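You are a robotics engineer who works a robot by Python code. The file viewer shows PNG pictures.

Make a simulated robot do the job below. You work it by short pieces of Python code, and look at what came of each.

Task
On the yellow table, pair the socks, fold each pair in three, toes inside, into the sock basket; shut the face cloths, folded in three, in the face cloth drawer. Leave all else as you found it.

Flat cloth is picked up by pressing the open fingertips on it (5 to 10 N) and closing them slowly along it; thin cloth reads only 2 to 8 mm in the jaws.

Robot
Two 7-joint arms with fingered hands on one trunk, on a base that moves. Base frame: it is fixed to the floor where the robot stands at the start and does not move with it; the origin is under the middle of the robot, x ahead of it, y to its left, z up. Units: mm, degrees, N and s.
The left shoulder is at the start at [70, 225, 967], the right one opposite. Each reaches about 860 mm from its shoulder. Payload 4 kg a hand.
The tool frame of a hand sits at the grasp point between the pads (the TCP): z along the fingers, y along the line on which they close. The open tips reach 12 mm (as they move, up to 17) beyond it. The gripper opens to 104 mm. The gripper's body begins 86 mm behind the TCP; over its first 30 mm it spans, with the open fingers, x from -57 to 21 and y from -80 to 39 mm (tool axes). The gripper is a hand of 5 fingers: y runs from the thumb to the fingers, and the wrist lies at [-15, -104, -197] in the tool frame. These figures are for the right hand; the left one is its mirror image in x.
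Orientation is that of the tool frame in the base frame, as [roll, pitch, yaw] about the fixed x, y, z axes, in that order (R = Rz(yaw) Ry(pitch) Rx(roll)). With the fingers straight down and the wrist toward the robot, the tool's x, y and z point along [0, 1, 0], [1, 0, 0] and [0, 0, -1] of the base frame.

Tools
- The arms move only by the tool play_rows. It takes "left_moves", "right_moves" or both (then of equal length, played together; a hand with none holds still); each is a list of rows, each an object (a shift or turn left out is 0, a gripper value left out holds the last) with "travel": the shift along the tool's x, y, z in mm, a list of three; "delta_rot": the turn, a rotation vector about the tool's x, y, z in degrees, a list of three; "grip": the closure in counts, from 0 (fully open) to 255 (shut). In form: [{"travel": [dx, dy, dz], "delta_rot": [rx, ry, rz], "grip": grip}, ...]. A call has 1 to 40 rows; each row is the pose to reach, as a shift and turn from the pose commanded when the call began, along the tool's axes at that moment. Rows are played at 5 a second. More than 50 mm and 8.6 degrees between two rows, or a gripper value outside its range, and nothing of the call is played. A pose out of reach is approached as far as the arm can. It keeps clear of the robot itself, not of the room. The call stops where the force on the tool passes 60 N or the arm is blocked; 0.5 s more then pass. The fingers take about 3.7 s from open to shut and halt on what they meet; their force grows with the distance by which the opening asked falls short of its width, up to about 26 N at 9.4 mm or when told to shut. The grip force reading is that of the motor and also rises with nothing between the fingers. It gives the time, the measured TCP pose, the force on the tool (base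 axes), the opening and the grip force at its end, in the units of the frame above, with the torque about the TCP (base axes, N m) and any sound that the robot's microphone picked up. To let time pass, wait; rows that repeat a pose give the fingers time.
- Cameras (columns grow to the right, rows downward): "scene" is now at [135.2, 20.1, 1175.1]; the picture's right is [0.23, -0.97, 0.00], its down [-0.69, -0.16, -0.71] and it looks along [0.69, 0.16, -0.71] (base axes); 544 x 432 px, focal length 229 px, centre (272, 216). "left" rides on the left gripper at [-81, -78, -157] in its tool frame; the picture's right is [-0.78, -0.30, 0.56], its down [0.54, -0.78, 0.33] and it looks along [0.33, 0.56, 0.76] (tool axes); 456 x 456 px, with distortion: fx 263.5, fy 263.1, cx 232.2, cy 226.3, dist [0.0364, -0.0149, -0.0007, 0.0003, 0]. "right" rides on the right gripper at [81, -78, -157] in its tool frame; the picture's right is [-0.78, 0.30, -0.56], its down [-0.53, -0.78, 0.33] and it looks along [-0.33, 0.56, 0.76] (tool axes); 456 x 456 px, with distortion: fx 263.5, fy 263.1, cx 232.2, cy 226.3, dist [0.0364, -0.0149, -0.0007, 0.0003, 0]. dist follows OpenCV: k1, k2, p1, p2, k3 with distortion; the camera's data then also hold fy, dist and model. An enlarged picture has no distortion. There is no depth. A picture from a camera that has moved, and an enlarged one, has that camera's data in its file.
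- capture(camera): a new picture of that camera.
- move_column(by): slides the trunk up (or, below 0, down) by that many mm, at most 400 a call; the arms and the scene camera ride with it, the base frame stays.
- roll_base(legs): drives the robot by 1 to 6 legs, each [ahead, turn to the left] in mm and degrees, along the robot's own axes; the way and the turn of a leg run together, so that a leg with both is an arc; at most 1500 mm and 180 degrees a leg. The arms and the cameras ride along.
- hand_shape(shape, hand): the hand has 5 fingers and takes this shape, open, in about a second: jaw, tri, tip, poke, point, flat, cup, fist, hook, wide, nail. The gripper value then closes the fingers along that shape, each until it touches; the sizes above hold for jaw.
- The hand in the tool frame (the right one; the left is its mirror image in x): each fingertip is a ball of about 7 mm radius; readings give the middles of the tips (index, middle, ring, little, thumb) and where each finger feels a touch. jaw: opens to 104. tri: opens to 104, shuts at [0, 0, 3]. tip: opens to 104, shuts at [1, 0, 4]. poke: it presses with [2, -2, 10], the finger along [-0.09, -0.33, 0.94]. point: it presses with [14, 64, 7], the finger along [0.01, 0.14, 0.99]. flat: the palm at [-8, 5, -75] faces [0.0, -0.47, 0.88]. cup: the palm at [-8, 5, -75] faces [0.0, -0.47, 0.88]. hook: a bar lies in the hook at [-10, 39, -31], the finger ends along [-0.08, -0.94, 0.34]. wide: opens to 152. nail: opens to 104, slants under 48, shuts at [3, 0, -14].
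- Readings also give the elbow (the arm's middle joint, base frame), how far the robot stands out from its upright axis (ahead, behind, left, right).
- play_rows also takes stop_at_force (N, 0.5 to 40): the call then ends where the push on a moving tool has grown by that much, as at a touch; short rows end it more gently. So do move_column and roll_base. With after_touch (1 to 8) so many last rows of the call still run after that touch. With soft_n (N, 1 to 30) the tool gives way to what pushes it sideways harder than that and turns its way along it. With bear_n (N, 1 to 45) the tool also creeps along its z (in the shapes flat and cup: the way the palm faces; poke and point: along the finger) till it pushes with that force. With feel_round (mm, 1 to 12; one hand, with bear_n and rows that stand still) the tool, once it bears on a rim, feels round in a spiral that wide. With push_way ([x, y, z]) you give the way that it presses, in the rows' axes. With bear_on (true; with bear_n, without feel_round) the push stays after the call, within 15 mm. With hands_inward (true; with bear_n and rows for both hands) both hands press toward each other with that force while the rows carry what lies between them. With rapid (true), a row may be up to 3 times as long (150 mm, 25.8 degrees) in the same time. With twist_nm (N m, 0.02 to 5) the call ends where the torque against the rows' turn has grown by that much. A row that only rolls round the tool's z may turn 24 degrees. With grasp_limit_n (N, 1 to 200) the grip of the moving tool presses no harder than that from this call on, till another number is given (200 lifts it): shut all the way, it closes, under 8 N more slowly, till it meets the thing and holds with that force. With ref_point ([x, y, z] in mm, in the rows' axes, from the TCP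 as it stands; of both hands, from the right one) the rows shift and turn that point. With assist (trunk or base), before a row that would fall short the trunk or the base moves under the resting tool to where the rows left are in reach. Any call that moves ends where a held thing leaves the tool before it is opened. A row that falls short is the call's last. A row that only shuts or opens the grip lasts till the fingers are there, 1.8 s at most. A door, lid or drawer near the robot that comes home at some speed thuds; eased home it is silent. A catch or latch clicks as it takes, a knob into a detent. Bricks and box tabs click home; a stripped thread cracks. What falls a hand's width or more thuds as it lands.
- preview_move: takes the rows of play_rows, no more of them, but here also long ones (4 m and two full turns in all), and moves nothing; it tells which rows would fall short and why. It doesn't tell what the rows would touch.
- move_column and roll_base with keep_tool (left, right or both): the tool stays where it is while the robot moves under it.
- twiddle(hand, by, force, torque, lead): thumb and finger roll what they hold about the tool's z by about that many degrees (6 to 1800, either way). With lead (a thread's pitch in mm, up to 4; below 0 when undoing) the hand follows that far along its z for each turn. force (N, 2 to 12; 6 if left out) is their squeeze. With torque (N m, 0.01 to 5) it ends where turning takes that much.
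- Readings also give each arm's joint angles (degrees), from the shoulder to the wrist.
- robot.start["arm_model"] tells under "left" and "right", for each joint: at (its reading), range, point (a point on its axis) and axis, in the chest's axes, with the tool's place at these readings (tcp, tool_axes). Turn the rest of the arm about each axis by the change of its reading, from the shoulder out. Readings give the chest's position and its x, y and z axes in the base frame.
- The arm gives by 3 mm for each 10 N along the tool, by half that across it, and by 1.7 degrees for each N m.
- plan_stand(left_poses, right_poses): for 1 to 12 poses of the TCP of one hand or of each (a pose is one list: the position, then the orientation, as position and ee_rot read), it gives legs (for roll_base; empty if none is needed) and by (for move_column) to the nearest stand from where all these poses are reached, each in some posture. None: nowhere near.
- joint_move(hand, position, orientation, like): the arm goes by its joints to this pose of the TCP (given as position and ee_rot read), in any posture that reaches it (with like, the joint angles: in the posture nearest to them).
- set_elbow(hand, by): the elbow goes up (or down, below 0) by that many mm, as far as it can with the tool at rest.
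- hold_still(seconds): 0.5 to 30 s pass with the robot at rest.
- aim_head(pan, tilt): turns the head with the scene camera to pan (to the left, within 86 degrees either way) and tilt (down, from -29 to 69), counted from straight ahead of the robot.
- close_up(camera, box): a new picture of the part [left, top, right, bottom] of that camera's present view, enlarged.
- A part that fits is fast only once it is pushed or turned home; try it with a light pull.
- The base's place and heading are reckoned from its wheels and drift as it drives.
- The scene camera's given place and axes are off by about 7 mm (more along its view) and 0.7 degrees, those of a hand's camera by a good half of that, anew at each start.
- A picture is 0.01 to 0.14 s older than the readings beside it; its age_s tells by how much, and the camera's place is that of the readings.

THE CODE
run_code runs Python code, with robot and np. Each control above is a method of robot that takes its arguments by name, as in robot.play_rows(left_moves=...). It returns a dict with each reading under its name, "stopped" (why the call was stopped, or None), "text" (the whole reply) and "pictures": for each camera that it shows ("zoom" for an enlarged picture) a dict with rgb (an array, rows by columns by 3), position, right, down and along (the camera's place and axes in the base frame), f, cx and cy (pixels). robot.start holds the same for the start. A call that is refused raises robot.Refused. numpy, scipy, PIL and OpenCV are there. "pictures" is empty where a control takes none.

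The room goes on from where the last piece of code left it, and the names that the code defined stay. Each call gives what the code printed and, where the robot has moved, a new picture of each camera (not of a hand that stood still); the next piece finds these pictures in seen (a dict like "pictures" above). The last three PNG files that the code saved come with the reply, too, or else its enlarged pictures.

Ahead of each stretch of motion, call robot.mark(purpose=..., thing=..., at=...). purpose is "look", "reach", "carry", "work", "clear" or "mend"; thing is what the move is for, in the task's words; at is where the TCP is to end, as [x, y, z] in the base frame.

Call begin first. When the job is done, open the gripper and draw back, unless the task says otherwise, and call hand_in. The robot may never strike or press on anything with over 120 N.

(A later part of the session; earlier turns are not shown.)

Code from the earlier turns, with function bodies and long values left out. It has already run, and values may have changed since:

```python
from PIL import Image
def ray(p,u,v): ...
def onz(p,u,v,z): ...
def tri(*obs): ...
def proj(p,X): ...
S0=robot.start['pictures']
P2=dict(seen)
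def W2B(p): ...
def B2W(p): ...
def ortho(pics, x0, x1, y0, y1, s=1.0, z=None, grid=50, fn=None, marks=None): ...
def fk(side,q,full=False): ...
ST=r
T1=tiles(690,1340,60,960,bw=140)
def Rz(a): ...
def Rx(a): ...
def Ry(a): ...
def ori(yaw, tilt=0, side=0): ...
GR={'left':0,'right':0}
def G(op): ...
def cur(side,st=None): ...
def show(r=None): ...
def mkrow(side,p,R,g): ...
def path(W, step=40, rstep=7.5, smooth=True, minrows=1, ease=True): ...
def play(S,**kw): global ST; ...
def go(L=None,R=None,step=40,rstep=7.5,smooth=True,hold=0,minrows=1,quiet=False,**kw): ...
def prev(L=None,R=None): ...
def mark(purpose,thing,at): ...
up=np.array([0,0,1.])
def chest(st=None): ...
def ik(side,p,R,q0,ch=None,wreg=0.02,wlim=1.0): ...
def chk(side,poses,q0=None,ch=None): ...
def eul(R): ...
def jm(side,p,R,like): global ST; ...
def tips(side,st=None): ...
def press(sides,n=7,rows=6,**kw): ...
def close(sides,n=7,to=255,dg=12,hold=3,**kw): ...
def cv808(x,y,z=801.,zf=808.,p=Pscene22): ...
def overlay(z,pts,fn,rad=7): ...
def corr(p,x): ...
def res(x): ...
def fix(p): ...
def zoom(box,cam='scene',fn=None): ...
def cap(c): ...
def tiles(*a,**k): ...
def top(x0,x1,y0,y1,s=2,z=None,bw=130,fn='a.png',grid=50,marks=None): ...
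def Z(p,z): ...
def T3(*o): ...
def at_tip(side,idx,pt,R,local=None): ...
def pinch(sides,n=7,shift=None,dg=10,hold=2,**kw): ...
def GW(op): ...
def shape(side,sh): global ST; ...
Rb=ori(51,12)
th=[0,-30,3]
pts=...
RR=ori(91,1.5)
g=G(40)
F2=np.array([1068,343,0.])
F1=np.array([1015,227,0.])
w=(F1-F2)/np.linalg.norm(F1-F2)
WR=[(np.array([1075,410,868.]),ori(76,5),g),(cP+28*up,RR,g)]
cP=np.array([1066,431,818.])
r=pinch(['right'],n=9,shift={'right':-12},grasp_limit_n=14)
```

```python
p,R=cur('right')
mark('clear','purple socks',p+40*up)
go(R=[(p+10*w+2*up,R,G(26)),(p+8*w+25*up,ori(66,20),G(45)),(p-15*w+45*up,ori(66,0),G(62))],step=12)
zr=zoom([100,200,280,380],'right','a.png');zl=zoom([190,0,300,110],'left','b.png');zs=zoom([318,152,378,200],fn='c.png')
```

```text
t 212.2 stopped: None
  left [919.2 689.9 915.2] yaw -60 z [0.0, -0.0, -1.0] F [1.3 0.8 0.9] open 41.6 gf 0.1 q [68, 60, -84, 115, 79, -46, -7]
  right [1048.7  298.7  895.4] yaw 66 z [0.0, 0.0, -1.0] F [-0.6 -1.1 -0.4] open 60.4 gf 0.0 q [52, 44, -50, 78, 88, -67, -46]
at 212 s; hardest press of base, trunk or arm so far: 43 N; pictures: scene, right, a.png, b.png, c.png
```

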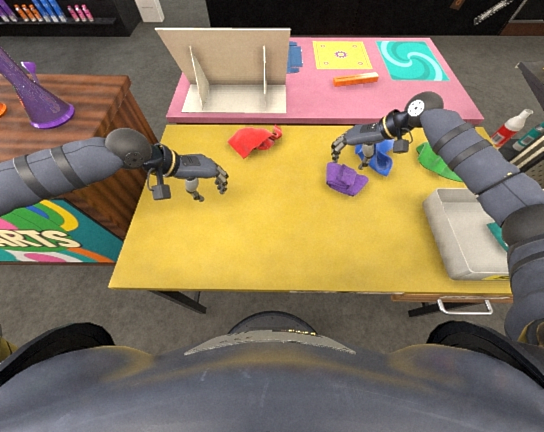

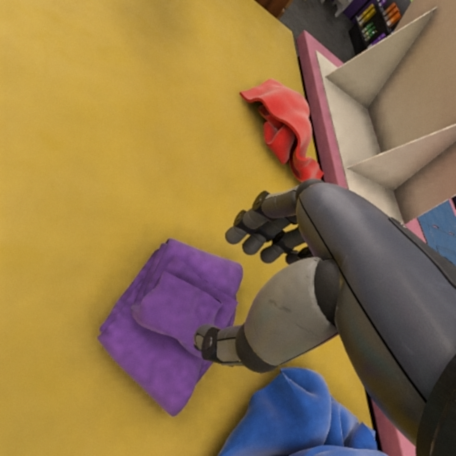

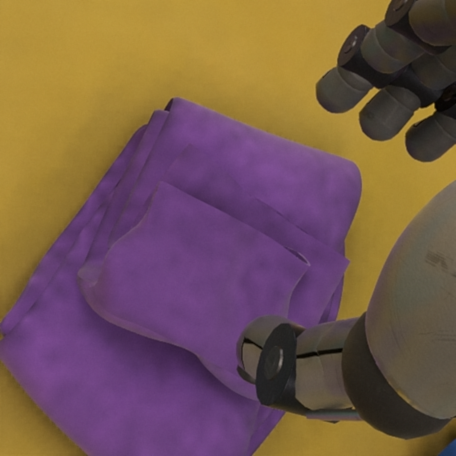

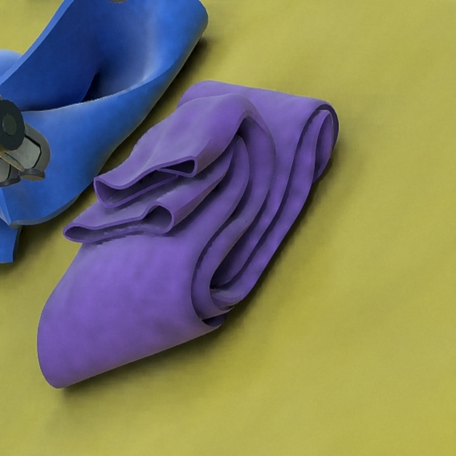

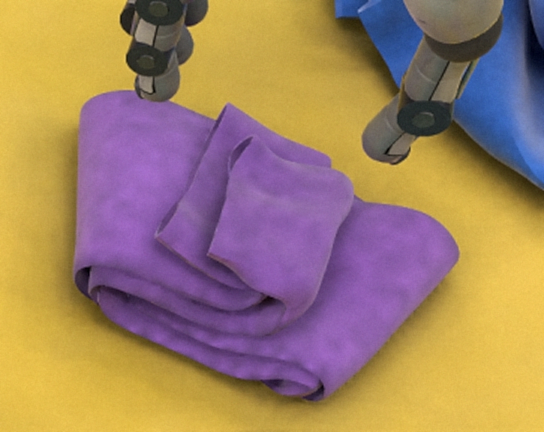

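```python
print('upper');T3((zr,160,182),(zs,207,255),(zl,196,162));T3((zr,309,263),(zs,252,136),(zl,95,180))
print('lower');T3((zs,154,236),(zl,172,218));T3((zr,349,262),(zs,228,102),(zl,63,235))
print('hinge');T3((zr,80,275),(zs,284,312),(zl,250,112));
print('F2');T3((zr,174,98),(zs,76,275),(zl,205,322));T3((zr,358,168),(zs,88,100),(zl,52,383))
```

```text
upper
[1017.7  309.6  847.8] [1.9, 1.6, 2.5]
[1071.7  285.5  848.5] [1.7, 1.7, 2.2]
lower
[1029.4  327.2  844.5] [1.5, 1.5]
[1098.1  287.5  836.8] [2.3, 1.1, 2.5]
hinge
[999.9 282.9 839.1] [4.0, 2.0, 4.7]
F2
[1032.   348.8  815.7] [0.2, 0.7, 0.6]
[1123.6  331.5  808.4] [0.3, 1.0, 1.2]
at 212 s; hardest press of base, trunk or arm so far: 43 N; pictures: none, as the robot has not moved
```

```python
Rb=ori(61,-8);g=G(70);mf=[-11,42,5]
pts=[(1075,334,862),(1072,328,837),(1060,305,837),(1050,287,844),(1039,267,857),(1025,241,857),(1013,219,843),(1008,209,878)]
mark('work','purple socks',at_tip('right',1,pts[-2],Rb,mf))
go(R=[(at_tip('right',1,q,Rb,mf),Rb,g) for q in pts],step=12,smooth=False)
zl=zoom([190,0,300,110],'left','b.png')
T=top(920,1160,140,400,s=3,z=810,bw=100)
ortho(cap('right'),920,1160,140,400,s=3,z=810,fn='c.png')
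```

```text
t 216.6 stopped: None
  left [919.1 689.9 915.3] yaw -60 z [0.0, -0.0, -1.0] F [2.2 1.1 1.1] open 41.6 gf 0.0 q [69, 60, -84, 115, 79, -46, -7]
  right [978.  177.7 889.1] yaw 61 z [-0.07, -0.13, -0.99] F [0.6 2.  0.4] open 69.6 gf 0.0 q [46, 62, -49, 88, 91, -69, -46]
at 217 s; hardest press of base, trunk or arm so far: 43 N; pictures: scene, right, b.png, a.png, c.png
```

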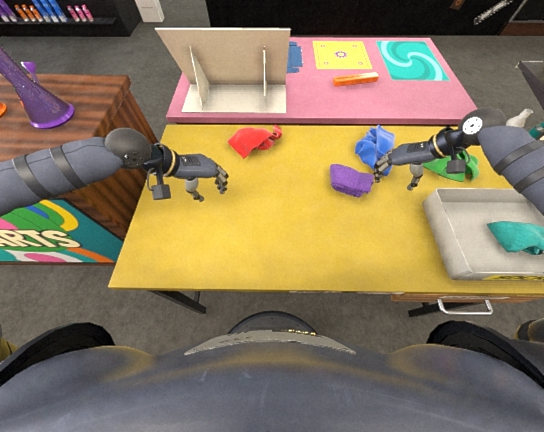

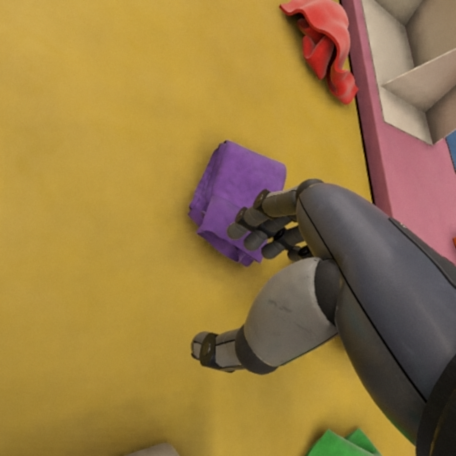

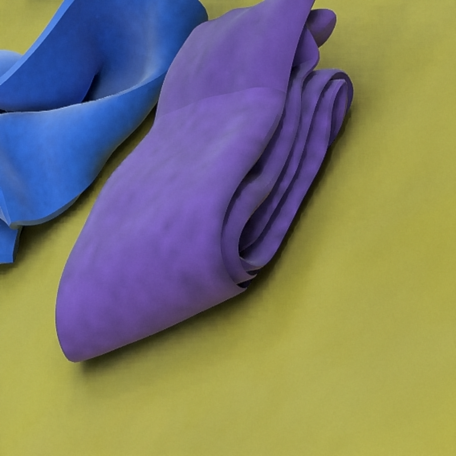

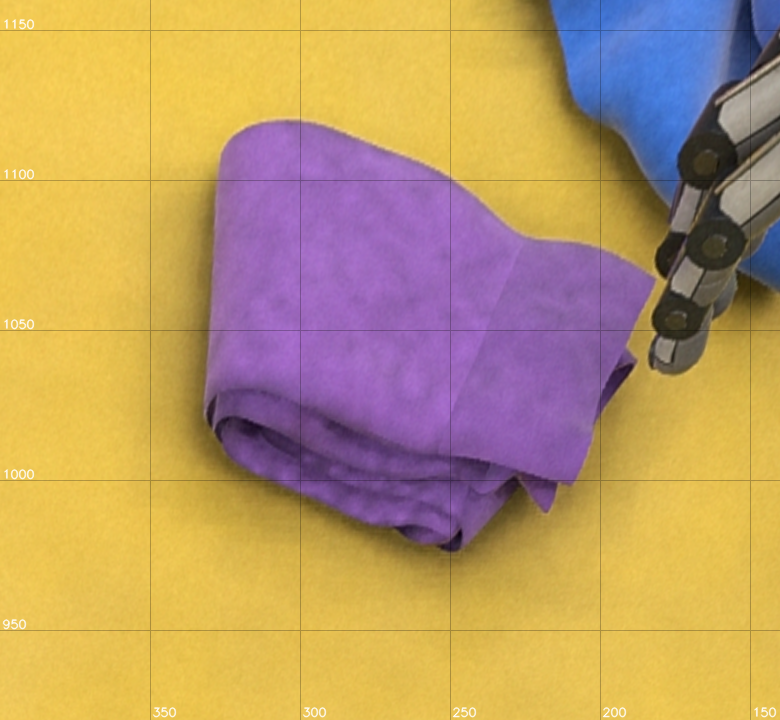

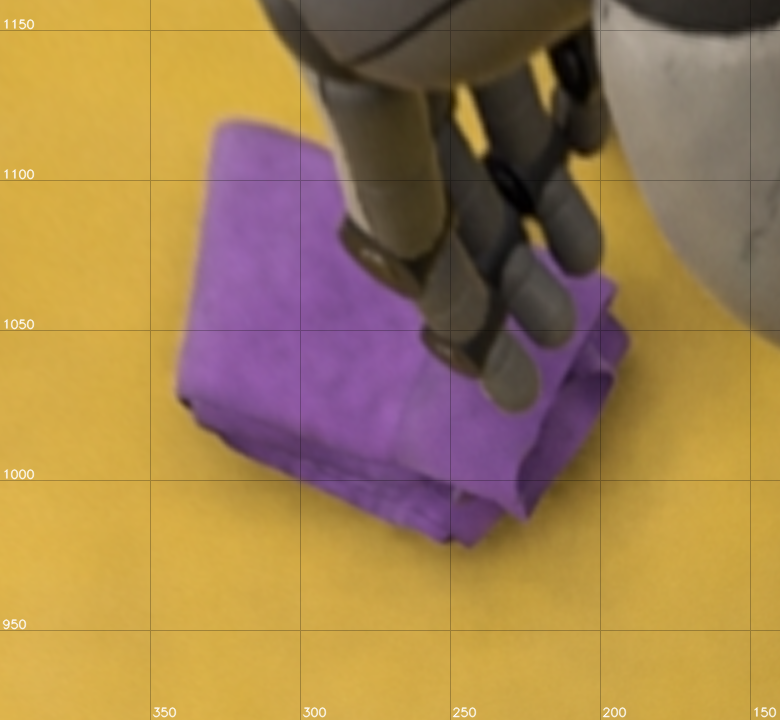

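```python
ps=fix(seen['scene']);print('teal end',B2W(onz(ps,487,225,815)),B2W(onz(ps,507,252,815)))
RR=ori(-26);bP=np.array([1043,275,810.])
r=prev(R=[(bP+[-20,-30,85],ori(15)),(bP+50*up,RR),(bP,RR),(bP+130*up,RR),(np.array([845,-30,945.]),ori(-5)),(np.array([845,-30,820.]),ori(-5))])
if 'fall short' not in r['text']:
    mark('reach','purple socks',bP)
    shape('right','wide')
    go(R=[(bP+[-20,-30,85],ori(15),GW(135)),(bP+52*up,RR,GW(122))],step=35)
    ortho(cap('right'),920,1160,160,400,s=3,z=806,fn='b.png',marks=tips('right'),grid=20)
    ortho(T,920,1160,160,400,s=3,z=806,fn='a.png',marks=tips('right'),grid=20)
```

```text
teal end [ 875.8 -107.6  815. ] [ 791.6 -123.8  815. ]
every row is in reach
right fingertips at the last pose, as now bent (base frame): [[846.0, 272.0, 815.0], [850.0, 256.0, 815.0], [854.0, 239.0, 819.0], [861.0, 225.0, 832.0], [765.0, 245.0, 816.0]]
t 220.6 stopped: None
  left [919.1 689.7 915.3] yaw -60 z [0.0, -0.0, -1.0] F [1.9 0.5 1.2] open 41.6 gf 0.0 q [68, 60, -84, 115, 79, -46, -7]
  right [1043.2  275.2  861.9] yaw -26 z [0.01, 0.01, -1.0] F [ 1.  -0.6  1.9] open 122.8 gf 0.2 q [42, 40, -51, 98, 21, -84, 69]
at 221 s; hardest press of base, trunk or arm so far: 43 N; pictures: scene, right, b.png, a.png
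```

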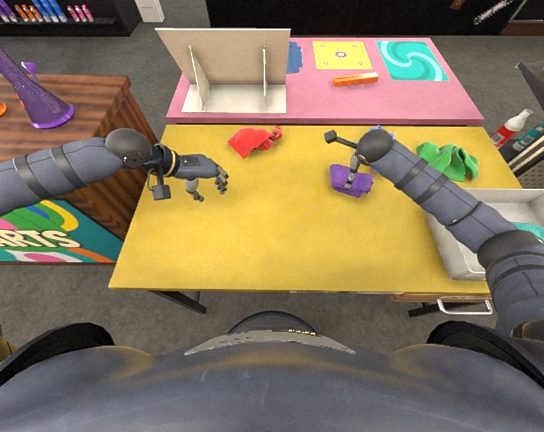

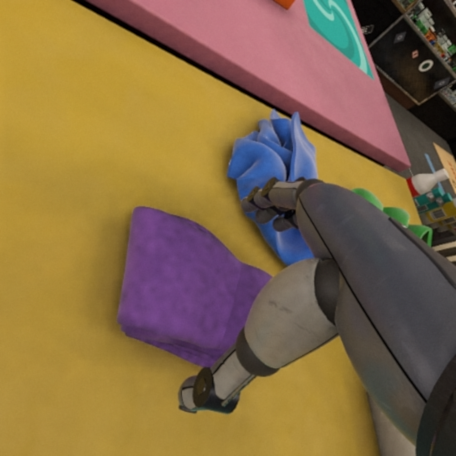

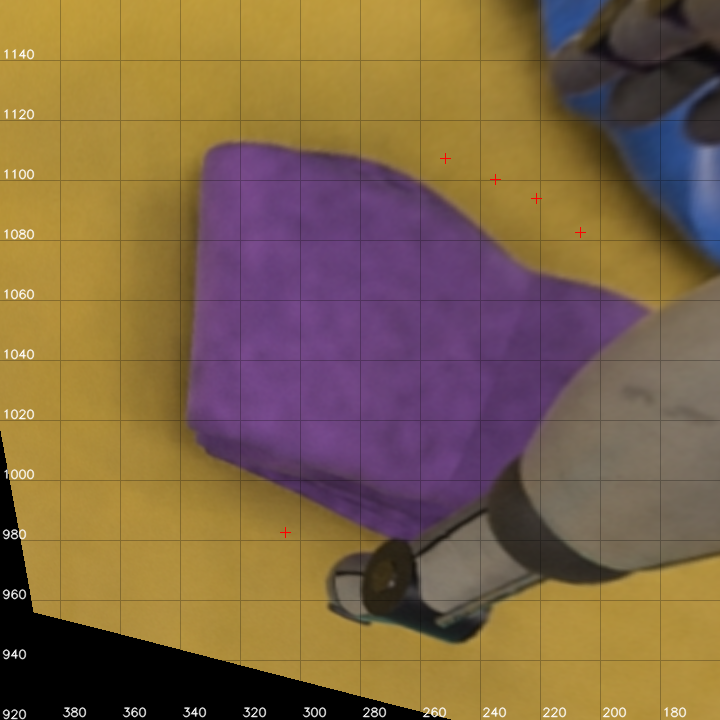

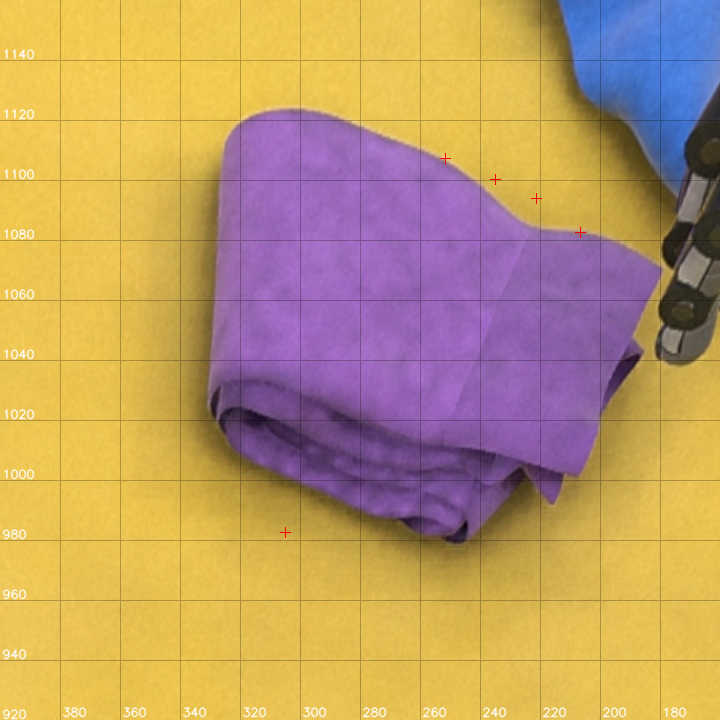

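```python
bP=np.array([1043,271,810.])
go(R=[(bP+25*up,RR,GW(122)),(bP,RR,GW(122))],step=16,quiet=True)
r=press(['right'],rows=4,n=3)
r=close(['right'],n=3,to=GW(33),dg=8,hold=1)
mark('carry','purple socks',[845,-28,822])
p,R=cur('right')
go(R=[(p+30*up,R),(p+[-15,-15,80],R)],step=15,hold=1)
zoom([100,170,320,390],'right','a.png');zoom([310,140,400,212],fn='c.png')
```

```text
t 223.0 stopped: None
  left [919.1 689.9 915.2] yaw -60 z [0.0, -0.0, -1.0] F [1.8 0.9 0.9] open 41.6 gf 0.0 q [69, 60, -84, 115, 79, -46, -7]
  right [1042.9  271.3  808.7] yaw -26 z [-0.01, -0.0, -1.0] F [-0.8  0.7  1.7] open 122.4 gf 0.1 q [39, 38, -54, 93, 18, -78, 71]
t 232.3 stopped: None
  left [918.8 690.  915.3] yaw -60 z [0.0, -0.0, -1.0] F [0.4 0.3 0.8] open 41.6 gf 0.0 q [69, 60, -84, 115, 79, -46, -7]
  right [1043.5  270.7  812.1] yaw -26 z [-0.0, -0.0, -1.0] F [ 0.3 -0.   3.9] open 24.6 gf 0.9 q [39, 39, -53, 93, 18, -78, 71]
  > right_touch: [-, [-6.7, 17.5, 12.6], -, -, -]
t 234.2 stopped: None
  left [919.2 689.8 915.2] yaw -60 z [0.0, -0.0, -1.0] F [0.2 0.2 0.9] open 41.6 gf 0.1 q [69, 60, -84, 115, 79, -46, -7]
  right [1028.   256.4  890.1] yaw -26 z [-0.0, -0.0, -1.0] F [0.7 0.2 1.4] open 23.9 gf 0.4 q [42, 44, -48, 104, 24, -88, 68]
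at 234 s; hardest press of base, trunk or arm so far: 43 N; pictures: scene, right, a.png, c.png
```

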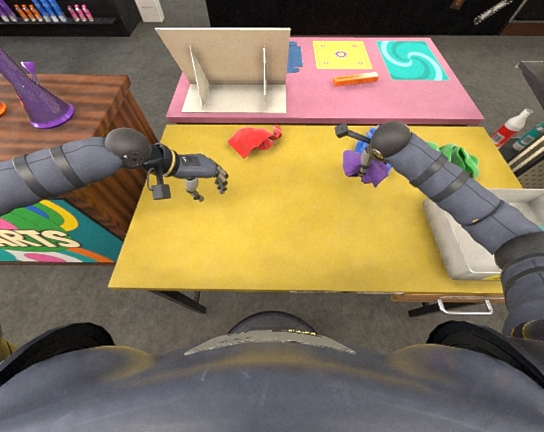

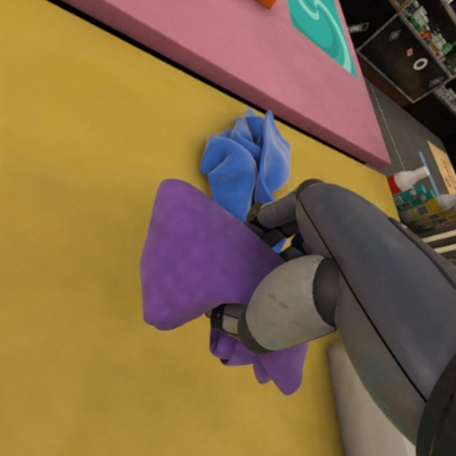

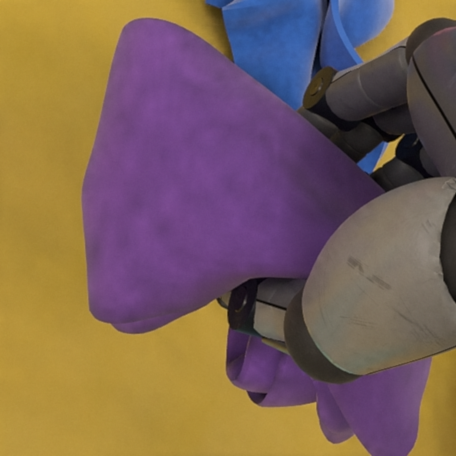

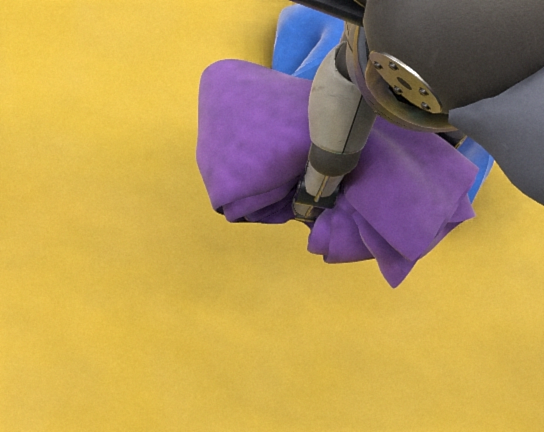

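```python
g=GW(30);R=ori(-4);e=np.array([843,-28,821.])
go(R=[(np.array([985,190,930.]),ori(-22),g),(np.array([890,30,942.]),ori(-10),g),(np.array([846,-26,910.]),R,g),(e+20*up,R,g),(e,R,g)],step=26)
if not ST['stopped']:
    p,_=cur('right')
    mark('clear','purple socks',p+110*up)
    go(R=[(p,R,GW(70)),(p-3*up,R,GW(125))],step=16,smooth=False,quiet=True)
    go(R=[(p+50*up,R,GW(125)),(p+[15,45,135],ori(0),GW(120))],step=25)
    zoom([130,200,340,410],'right','a.png')
```

```text
t 238.7 stopped: None
  left [919.  689.9 915.3] yaw -60 z [0.0, -0.0, -1.0] F [ 0.8 -0.3  2.2] open 41.6 gf 0.1 q [69, 60, -84, 115, 79, -46, -7]
  right [843.1 -29.  821.6] yaw -4 z [0.0, -0.0, -1.0] F [-0.8 -2.2  1.5] open 30.2 gf 0.2 q [21, 98, -67, 99, 58, -8, 38]
t 247.3 stopped: None
  left [919.  689.6 915.2] yaw -60 z [0.0, -0.0, -1.0] F [-1.   0.5  1.7] open 41.6 gf 0.2 q [69, 60, -84, 115, 79, -46, -7]
  right [857.   16.  956.8] yaw -0 z [0.01, 0.01, -1.0] F [ 0.2 -1.6  1.4] open 117.6 gf 0.1 q [13, 116, -48, 114, 92, -14, 16]
at 247 s; hardest press of base, trunk or arm so far: 43 N; pictures: scene, right, a.png
```

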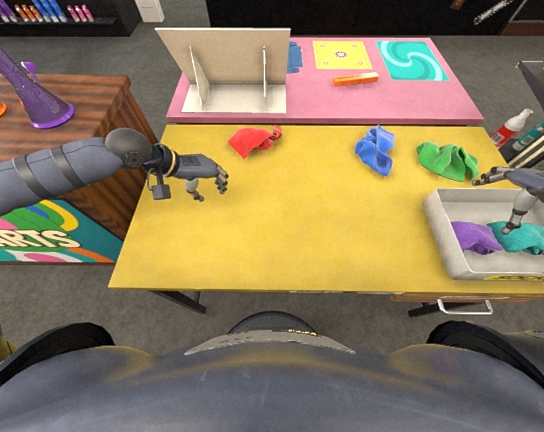

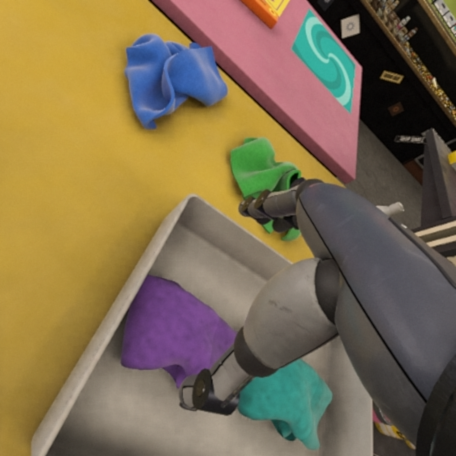

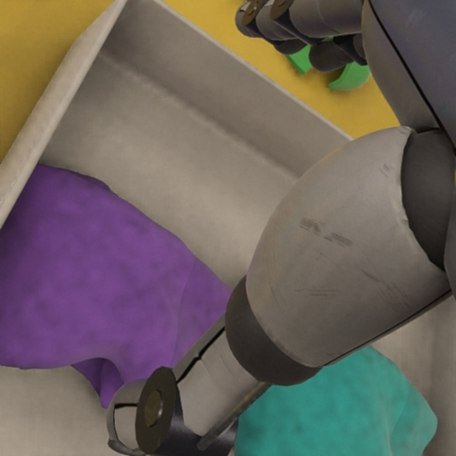

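```python
def sheet(ims,fn,cols=2):
    h=max(i.shape[0] for i in ims);w=max(i.shape[1] for i in ims);rows=(len(ims)+cols-1)//cols
    o=np.zeros((rows*h,cols*w,3),np.uint8)
    for k,i in enumerate(ims): o[k//cols*h:k//cols*h+i.shape[0],k%cols*w:k%cols*w+i.shape[1]]=i
    Image.fromarray(o).save(fn)
zRs=zoom([222,116,288,168]);zRl=zoom([85,150,165,230],'left')
zBs=zoom([340,122,412,179]);zBr=zoom([115,22,235,142],'right')
zGs=zoom([412,132,482,188]);zGr=zoom([215,130,335,250],'right')
sheet([zRs['rgb'],zRl['rgb']],'a.png');sheet([zBs['rgb'],zBr['rgb']],'b.png');sheet([zGs['rgb'],zGr['rgb']],'c.png')
```

```text
at 247 s; hardest press of base, trunk or arm so far: 43 N; pictures: a.png, b.png, c.png
```

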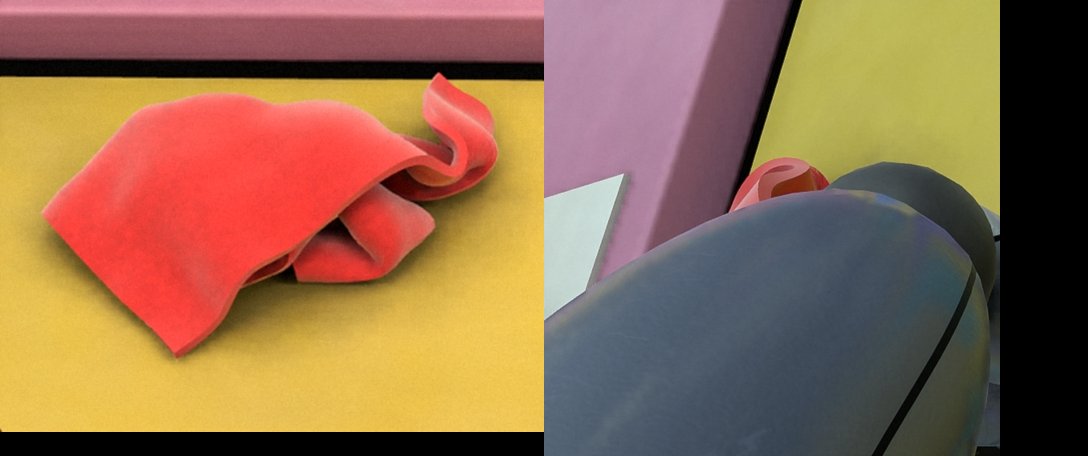

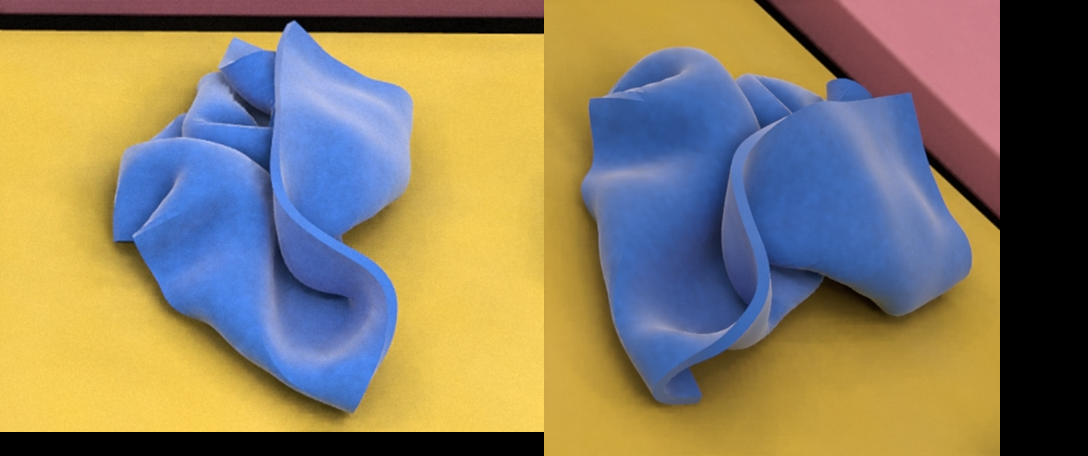

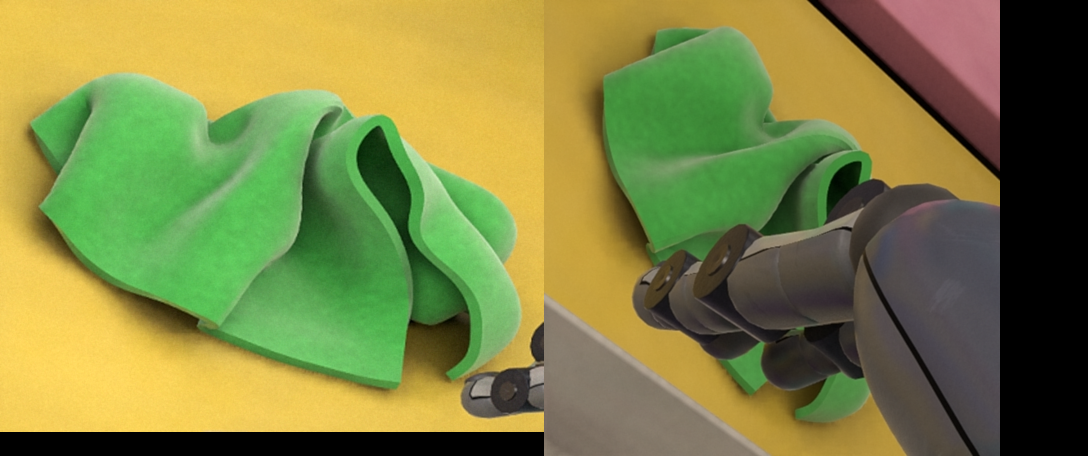

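```python
s0=fix(S0['scene']);p1=fix(P2['scene']);p2=fix(T1[0])
def crop(p,box,k):
    im=Image.fromarray(p['rgb']).crop(box);return np.array(im.resize((im.width*k,im.height*k),Image.BICUBIC))
sheet([crop(s0,(185,170,335,220),6),crop(p1,(330,270,480,320),6),crop(p2,(385,280,535,330),6)],'a.png',cols=1)
sheet([crop(S0['left'],(260,0,456,210),3),crop(S0['right'],(0,100,210,280),3)],'b.png')
zd=zoom([385,270,515,373],fn='c.png')
```

```text
at 247 s; hardest press of base, trunk or arm so far: 43 N; pictures: a.png, b.png, c.png
```

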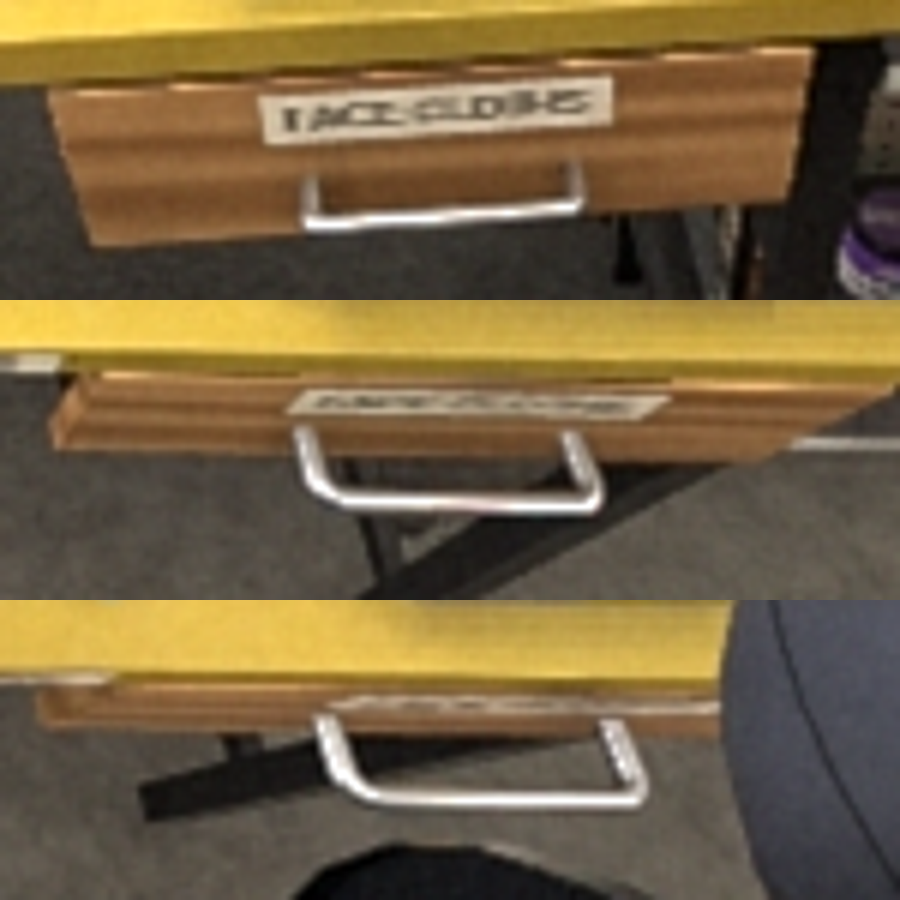

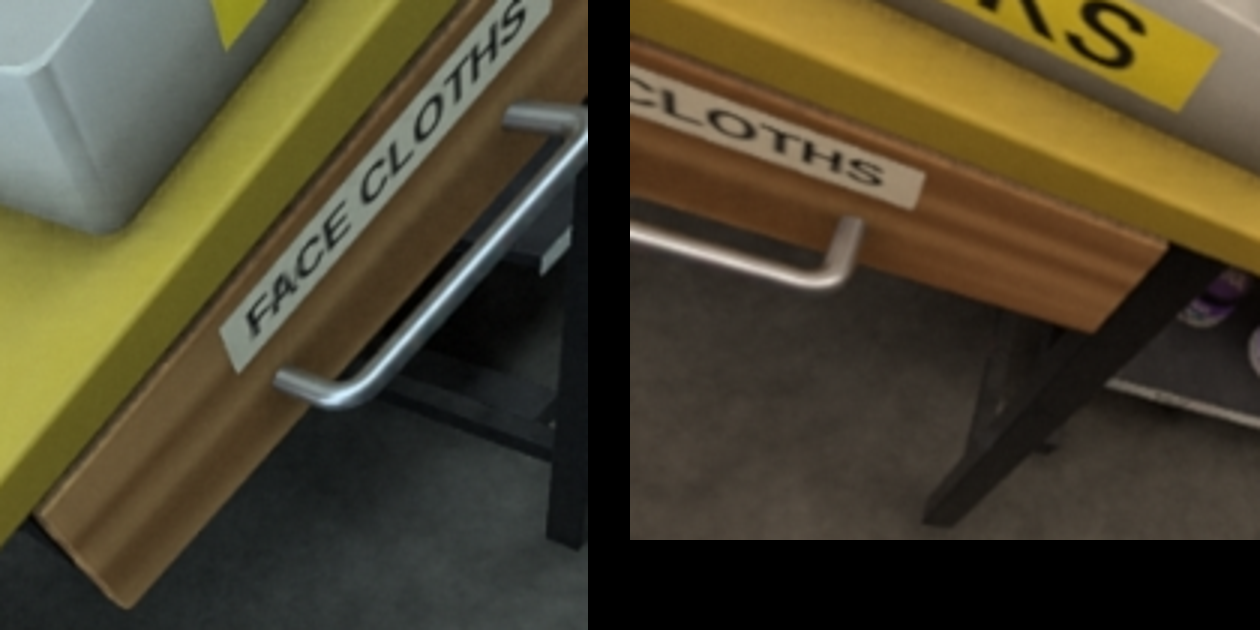

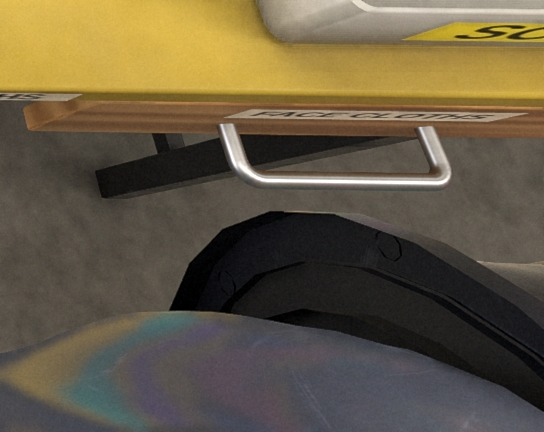

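```python
L0=S0['left'];Rr0=S0['right']
print('handle L bend');T3((s0,185+314/6,170+222/6),(L0,260+345/3,397/3),(p1,330+335/6,270+197/6),(zd,252,180))
print('handle R bend');T3((s0,185+578/6,170+205/6),(Rr0,(828-630)/3,100+278/3),(p1,330+594/6,270+202/6),(zd,441,181))
print('front TL');T3((s0,185+48/6,170+92/6),(L0,260+38/3,517/3))
print('front BL');T3((s0,185+92/6,170+247/6),(L0,260+130/3,607/3),(p1,330+57/6,270+150/6))
print('front TR');T3((s0,185+813/6,170+47/6),(Rr0,(1168-630)/3,100+243/3))
print('front BR');T3((s0,185+788/6,170+202/6),(Rr0,(1096-630)/3,100+332/3),(p1,330+757/6,270+162/6))
print('blue far');T3((zBs,293,20),(zBr,912-544,94))
print('blue near');T3((zBs,352,412),(zBr,668-544,402))
print('green 1');T3((zGs,400,387),(zGr,754-544,394))
print('green 2');T3((zGs,452,378),(zGr,798-544,416))
print('red',B2W(onz(zRs,178,357,806)),B2W(onz(zRs,440,72,850)))
print(B2W(list(ST['robot x, y, heading'][:2])+[0]),ST['robot x, y, heading'])
```

```text
handle L bend
[650.9  21.9 701.4] [1.2, 3.3, 1.4, 3.7]
handle R bend
[ 650.4 -112.5  697.5] [4.8, 3.6, 1.8, 4.0]
front TL
[696.9 146.7 761.8] [0.1, 0.1]
front BL
[688.9 145.9 662.2] [0.5, 3.1, 2.7]
front TR
[ 684.9 -240.   764.8] [2.8, 2.8]
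front BR
[ 683.9 -241.2  656.9] [3.0, 1.8, 1.4]
blue far
[1271.1  136.2  849.8] [3.0, 3.0]
blue near
[1063.2  139.2  808.2] [1.2, 1.2]
green 1
[1031.5 -101.7  815.9] [2.3, 2.3]
green 2
[1039.7 -130.4  811.6] [2.4, 2.4]
red [1145.8  629.4  806. ] [1275.8  515.4  850. ]
[448.6 527.2   0. ] [245.8, 647.1, 20.3]
at 247 s; hardest press of base, trunk or arm so far: 43 N; pictures: none, as the robot has not moved
```

```python
RL=ori(0);aP=np.array([1172,630,815.])
WL=[(np.array([1050,660,900.]),ori(-25),G(42)),(aP+[-15,0,58],RL,G(42))]
WR=[(np.array([920,200,960.]),ori(15),G(70)),(np.array([960,330,950.]),ori(20,10,15),G(50))]
r=prev(L=WL+[(aP,RL),(np.array([1100,600,1000]),ori(0,15)),(np.array([980,560,1235]),ori(0,35))],R=WR+[WR[-1]]*3)
if 'fall short' not in r['text']:
    mark('reach','red face cloth',aP)
    shape('right','jaw')
    go(L=WL,R=WR,step=38)
    zl=zoom([130,110,370,350],'left','a.png');zr=cap('right')
    uv=proj(zr,W2B([1200,600,820]))[0][0];zr=zoom([uv[0]-60,max(0,uv[1]-60),uv[0]+60,max(0,uv[1]-60)+120],'right','b.png')
```

```text
every row is in reach
left fingertips at the last pose, as now bent (base frame): [[762.0, 859.0, 1248.0], [756.0, 875.0, 1248.0], [749.0, 889.0, 1251.0], [738.0, 902.0, 1262.0], [716.0, 849.0, 1216.0]]
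right fingertips at the last pose, as now bent (base frame): [[839.0, 678.0, 962.0], [852.0, 668.0, 959.0], [863.0, 654.0, 958.0], [872.0, 636.0, 973.0], [743.0, 590.0, 940.0]]
t 250.9 stopped: None
  left [1156.9  630.8  872.4] yaw 0 z [-0.0, 0.01, -1.0] F [ 0.2 -0.4  0.5] open 41.6 gf 0.0 q [69, 19, -79, 64, 42, -60, 53]
  right [960.1 329.9 949.3] yaw 23 z [0.07, 0.3, -0.95] F [ 1.7 -0.5 -1.2] open 46.4 gf 0.0 q [22, 54, -26, 119, 57, -58, 25]
at 251 s; hardest press of base, trunk or arm so far: 43 N; pictures: scene, right, left, a.png, b.png
```

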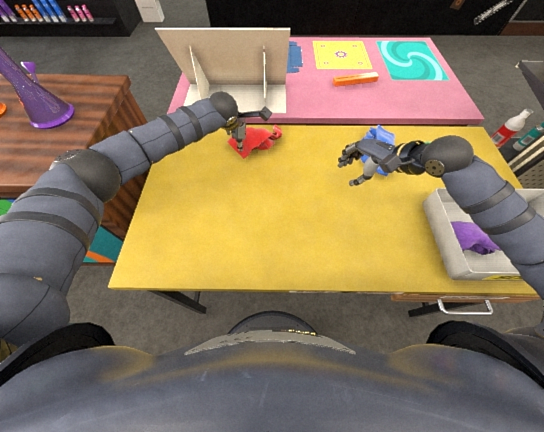

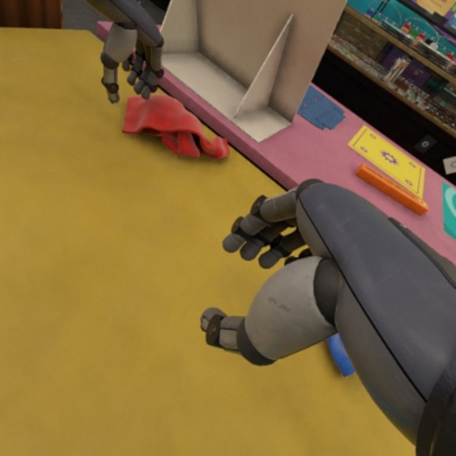

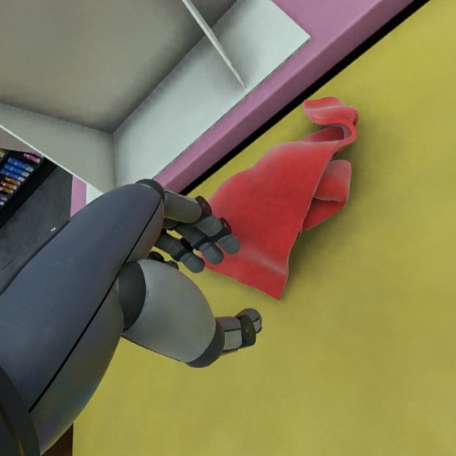

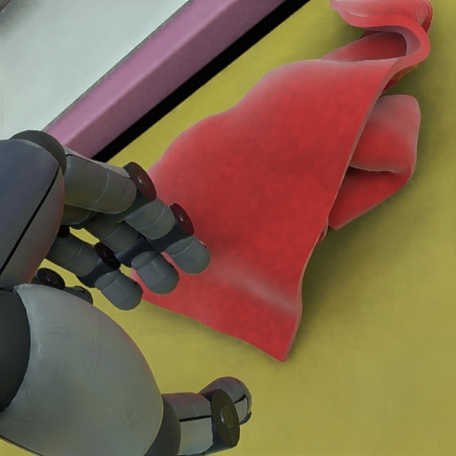

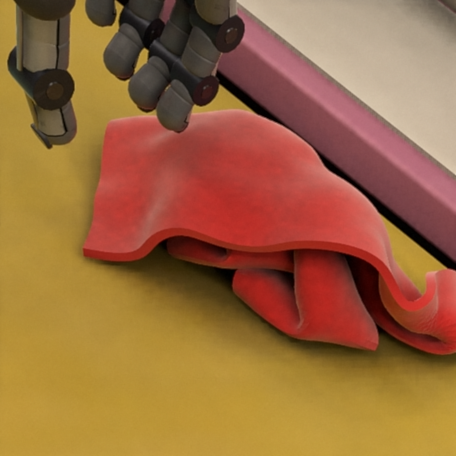

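```python
T3((zl,285,357),(zr,85,252),(zRs,178,354))
def epi(pa,u,v,pb,zs=(805,815,825,835,845,855)):
    return [(z,proj(pb,onz(pa,u,v,z))[0][0].round().tolist(),B2W(onz(pa,u,v,z))[:2].round().tolist()) for z in zs]
for uv in ((299,310),(303,268),(327,215),(350,160)): print(uv,epi(zl,*uv,zr))
print('left corner');T3((zr,108,121),(zRs,42,213))
print('under',epi(zl,326,232,zr))
```

```text
[1147.8  630.6  802.7] [0.9, 3.0, 2.2]
(299, 310) [(805, [146.0, 257.0], [1165.0, 614.0]), (815, [147.0, 245.0], [1161.0, 611.0]), (825, [148.0, 232.0], [1157.0, 608.0]), (835, [150.0, 218.0], [1153.0, 605.0]), (845, [151.0, 204.0], [1150.0, 602.0]), (855, [152.0, 189.0], [1146.0, 599.0])]
(303, 268) [(805, [191.0, 261.0], [1182.0, 603.0]), (815, [191.0, 249.0], [1178.0, 601.0]), (825, [191.0, 236.0], [1173.0, 598.0]), (835, [191.0, 223.0], [1169.0, 596.0]), (845, [191.0, 209.0], [1164.0, 593.0]), (855, [192.0, 194.0], [1159.0, 591.0])]
(327, 215) [(805, [252.0, 280.0], [1200.0, 581.0]), (815, [251.0, 268.0], [1195.0, 579.0]), (825, [249.0, 255.0], [1189.0, 578.0]), (835, [248.0, 241.0], [1184.0, 576.0]), (845, [247.0, 227.0], [1179.0, 575.0]), (855, [245.0, 211.0], [1173.0, 573.0])]
(350, 160) [(805, [314.0, 298.0], [1219.0, 557.0]), (815, [311.0, 285.0], [1213.0, 557.0]), (825, [308.0, 272.0], [1207.0, 556.0]), (835, [306.0, 258.0], [1201.0, 556.0]), (845, [303.0, 244.0], [1194.0, 556.0]), (855, [299.0, 228.0], [1188.0, 555.0])]
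left corner
[1216.6  694.2  816.6] [4.3, 4.3]
under [(805, [234.0, 279.0], [1192.0, 585.0]), (815, [233.0, 266.0], [1187.0, 583.0]), (825, [232.0, 253.0], [1182.0, 582.0]), (835, [231.0, 239.0], [1177.0, 580.0]), (845, [230.0, 225.0], [1172.0, 578.0]), (855, [229.0, 210.0], [1167.0, 577.0])]
at 251 s; hardest press of base, trunk or arm so far: 43 N; pictures: none, as the robot has not moved
```

```python
zl2=zoom([290,80,375,165],'left');zr2=zoom([180,115,250,185],'right');zs2=zoom([262,120,292,144])
sheet([zl2['rgb'],zr2['rgb'],zs2['rgb']],'a.png',cols=3)
```

```text
at 251 s; hardest press of base, trunk or arm so far: 43 N; pictures: a.png
```

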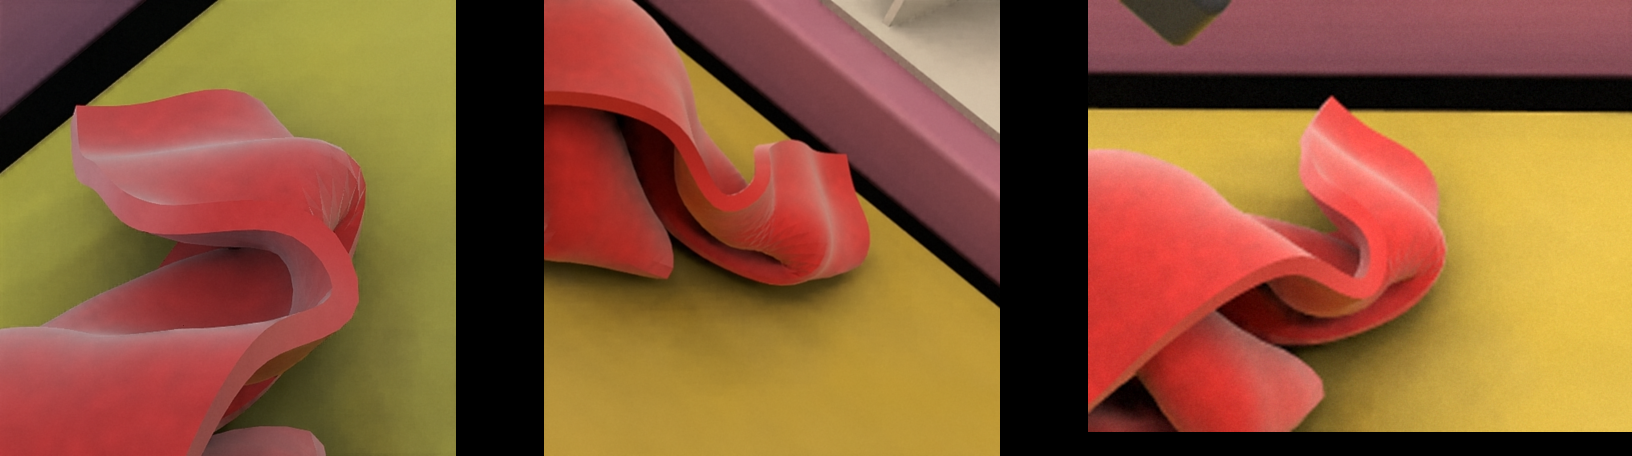

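```python
T3((zl2,77,105),(zr2,303,155),(zs2,244,96))
T3((zl2,73,160),(zr2,250,141),(zs2,213,145))
T3((zl2,240,92),(zr2,326,240),(zs2,343,172))
T3((zl2,125,205),(zr2,222,148),(zs2,225,180))
T3((zl2,310,220),(zr2,215,195),(zs2,290,250))
for R_ in (ori(60,20),ori(45,30),ori(30,35)):
    chk('right',[([1285,510,838],R_)]);chk('right',[([1285,510,838],R_)],ch=(chest()[0]+[0,0,-120],chest()[1]))
```

```text
[1308.5  515.6  821.3] [2.5, 4.4, 2.0]
[1286.7  523.5  827.7] [5.1, 5.0, 0.6]
[1295.3  491.6  810.4] [2.6, 4.1, 1.5]
[1266.3  521.5  833. ] [3.8, 5.0, 1.5]
[1236.2  505.1  838.4] [3.3, 3.8, 0.8]
right [1285  510  838] q [ 68  -3 -61   7 120 -35 -87] err 70.0 margin 5 elbow [ 831.  338. 1105.]
right [1285  510  838] q [ 77  -3 -38   7  91 -46 -75] err 46.0 margin 5 elbow [ 846.  335. 1039.]
right [1285  510  838] q [  69   -3 -113    7   18   25   77] err 44.1 margin 5 elbow [ 824.  341. 1089.]
right [1285  510  838] q [ 74  -4 -21   7  83 -36 -75] err 13.6 margin 5 elbow [ 842.  336. 1024.]
right [1285  510  838] q [ 65  -5 -86   7  14  14  60] err 23.5 margin 5 elbow [ 818.  353. 1078.]
right [1285  510  838] q [ 63   1 -37  32  66 -21 -35] err 0.1 margin 24 elbow [823. 311. 960.]
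at 251 s; hardest press of base, trunk or arm so far: 43 N; pictures: none, as the robot has not moved
```

```python
def OP(g): return 104*(1-g/255.)
def pinch_fixed(sides,fixed='thumb',n=6,dg=10,hold=2,endop=8,**kw):
    # close while the thumb (or the fingers) stays where it is; push is vertical
    k=max(int(np.ceil((255-GR[s])/dg)) for s in sides);S={}
    for s in sides:
        p,R=cur(s);op0=ST[s+'_opening'];sg=-1 if fixed=='thumb' else 1
        gs=list(np.linspace(GR[s],255,k+1)[1:])+[255]*hold
        S[s]=[(p+sg*R[:,1]*max(0,op0-max(OP(g_)+2,endop))/2,R,g_) for g_ in gs]
    if n:
        kw['bear_n']=n
        R=cur(sides[0])[1]
        if abs(R[2,2])<.99: kw['push_way']=[float(v) for v in R.T@[0,0,-1]]
    r=play(S,**kw);show(r);return r
def pressv(side,n=5,rows=5):
    R=cur(side)[1];return press([side],n=n,rows=rows,push_way=[float(v) for v in R.T@[0,0,-1]])
RL=ori(3,22);g=G(34);th=[0,-24,3]
e=at_tip('left',4,[1157,633,815],RL,th)
go(L=[(e+22*up,RL,g),(e,RL,g)],step=16,quiet=True)
r=pressv('left',4,4);print(tips('left'))
r=pinch_fixed(['left'],'thumb',n=4,grasp_limit_n=14)
print(tips('left'))
zoom([150,190,330,370],'left','a.png');zoom([90,60,210,180],'right','b.png')
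```

```text
t 253.6 stopped: None
  left [1178.   633.7  823.7] yaw 3 z [0.38, 0.01, -0.93] F [1.3 0.1 2.9] open 34.7 gf 0.1 q [58, 20, -82, 66, 2, -48, 82]
  right [959.9 329.9 949.4] yaw 23 z [0.07, 0.3, -0.95] F [1.4 0.  0. ] open 49.8 gf 0.1 q [22, 54, -26, 119, 57, -57, 25]
[[1202.5  628.5  829.5]
 [1200.9  646.2  829.1]
 [1198.8  661.4  833. ]
 [1194.7  677.7  844.4]
 [1157.6  633.1  811.4]]
t 255.9 stopped: stopped in row 8 (left hand): the held thing left the tool; the commanded pose is now the measured one
  left [1167.4  632.8  817.4] yaw 3 z [0.38, 0.01, -0.93] F [ 0.  -0.2  2.6] open 6.7 gf 11.1 q [57, 20, -82, 68, 1, -49, 83]
  right [959.9 329.9 949.4] yaw 23 z [0.07, 0.3, -0.95] F [1.5 0.1 0.1] open 49.8 gf 0.1 q [22, 54, -26, 119, 57, -57, 25]
  > stopped in row 8 (left hand): the held thing left the tool; the commanded pose is now the measured one
[[1178.6  627.6  818.2]
 [1177.7  643.9  817.9]
 [1173.6  660.6  820.8]
 [1171.6  675.9  831.9]
 [1161.4  632.8  812.7]]
at 256 s; hardest press of base, trunk or arm so far: 43 N; pictures: scene, right, left, a.png, b.png
```

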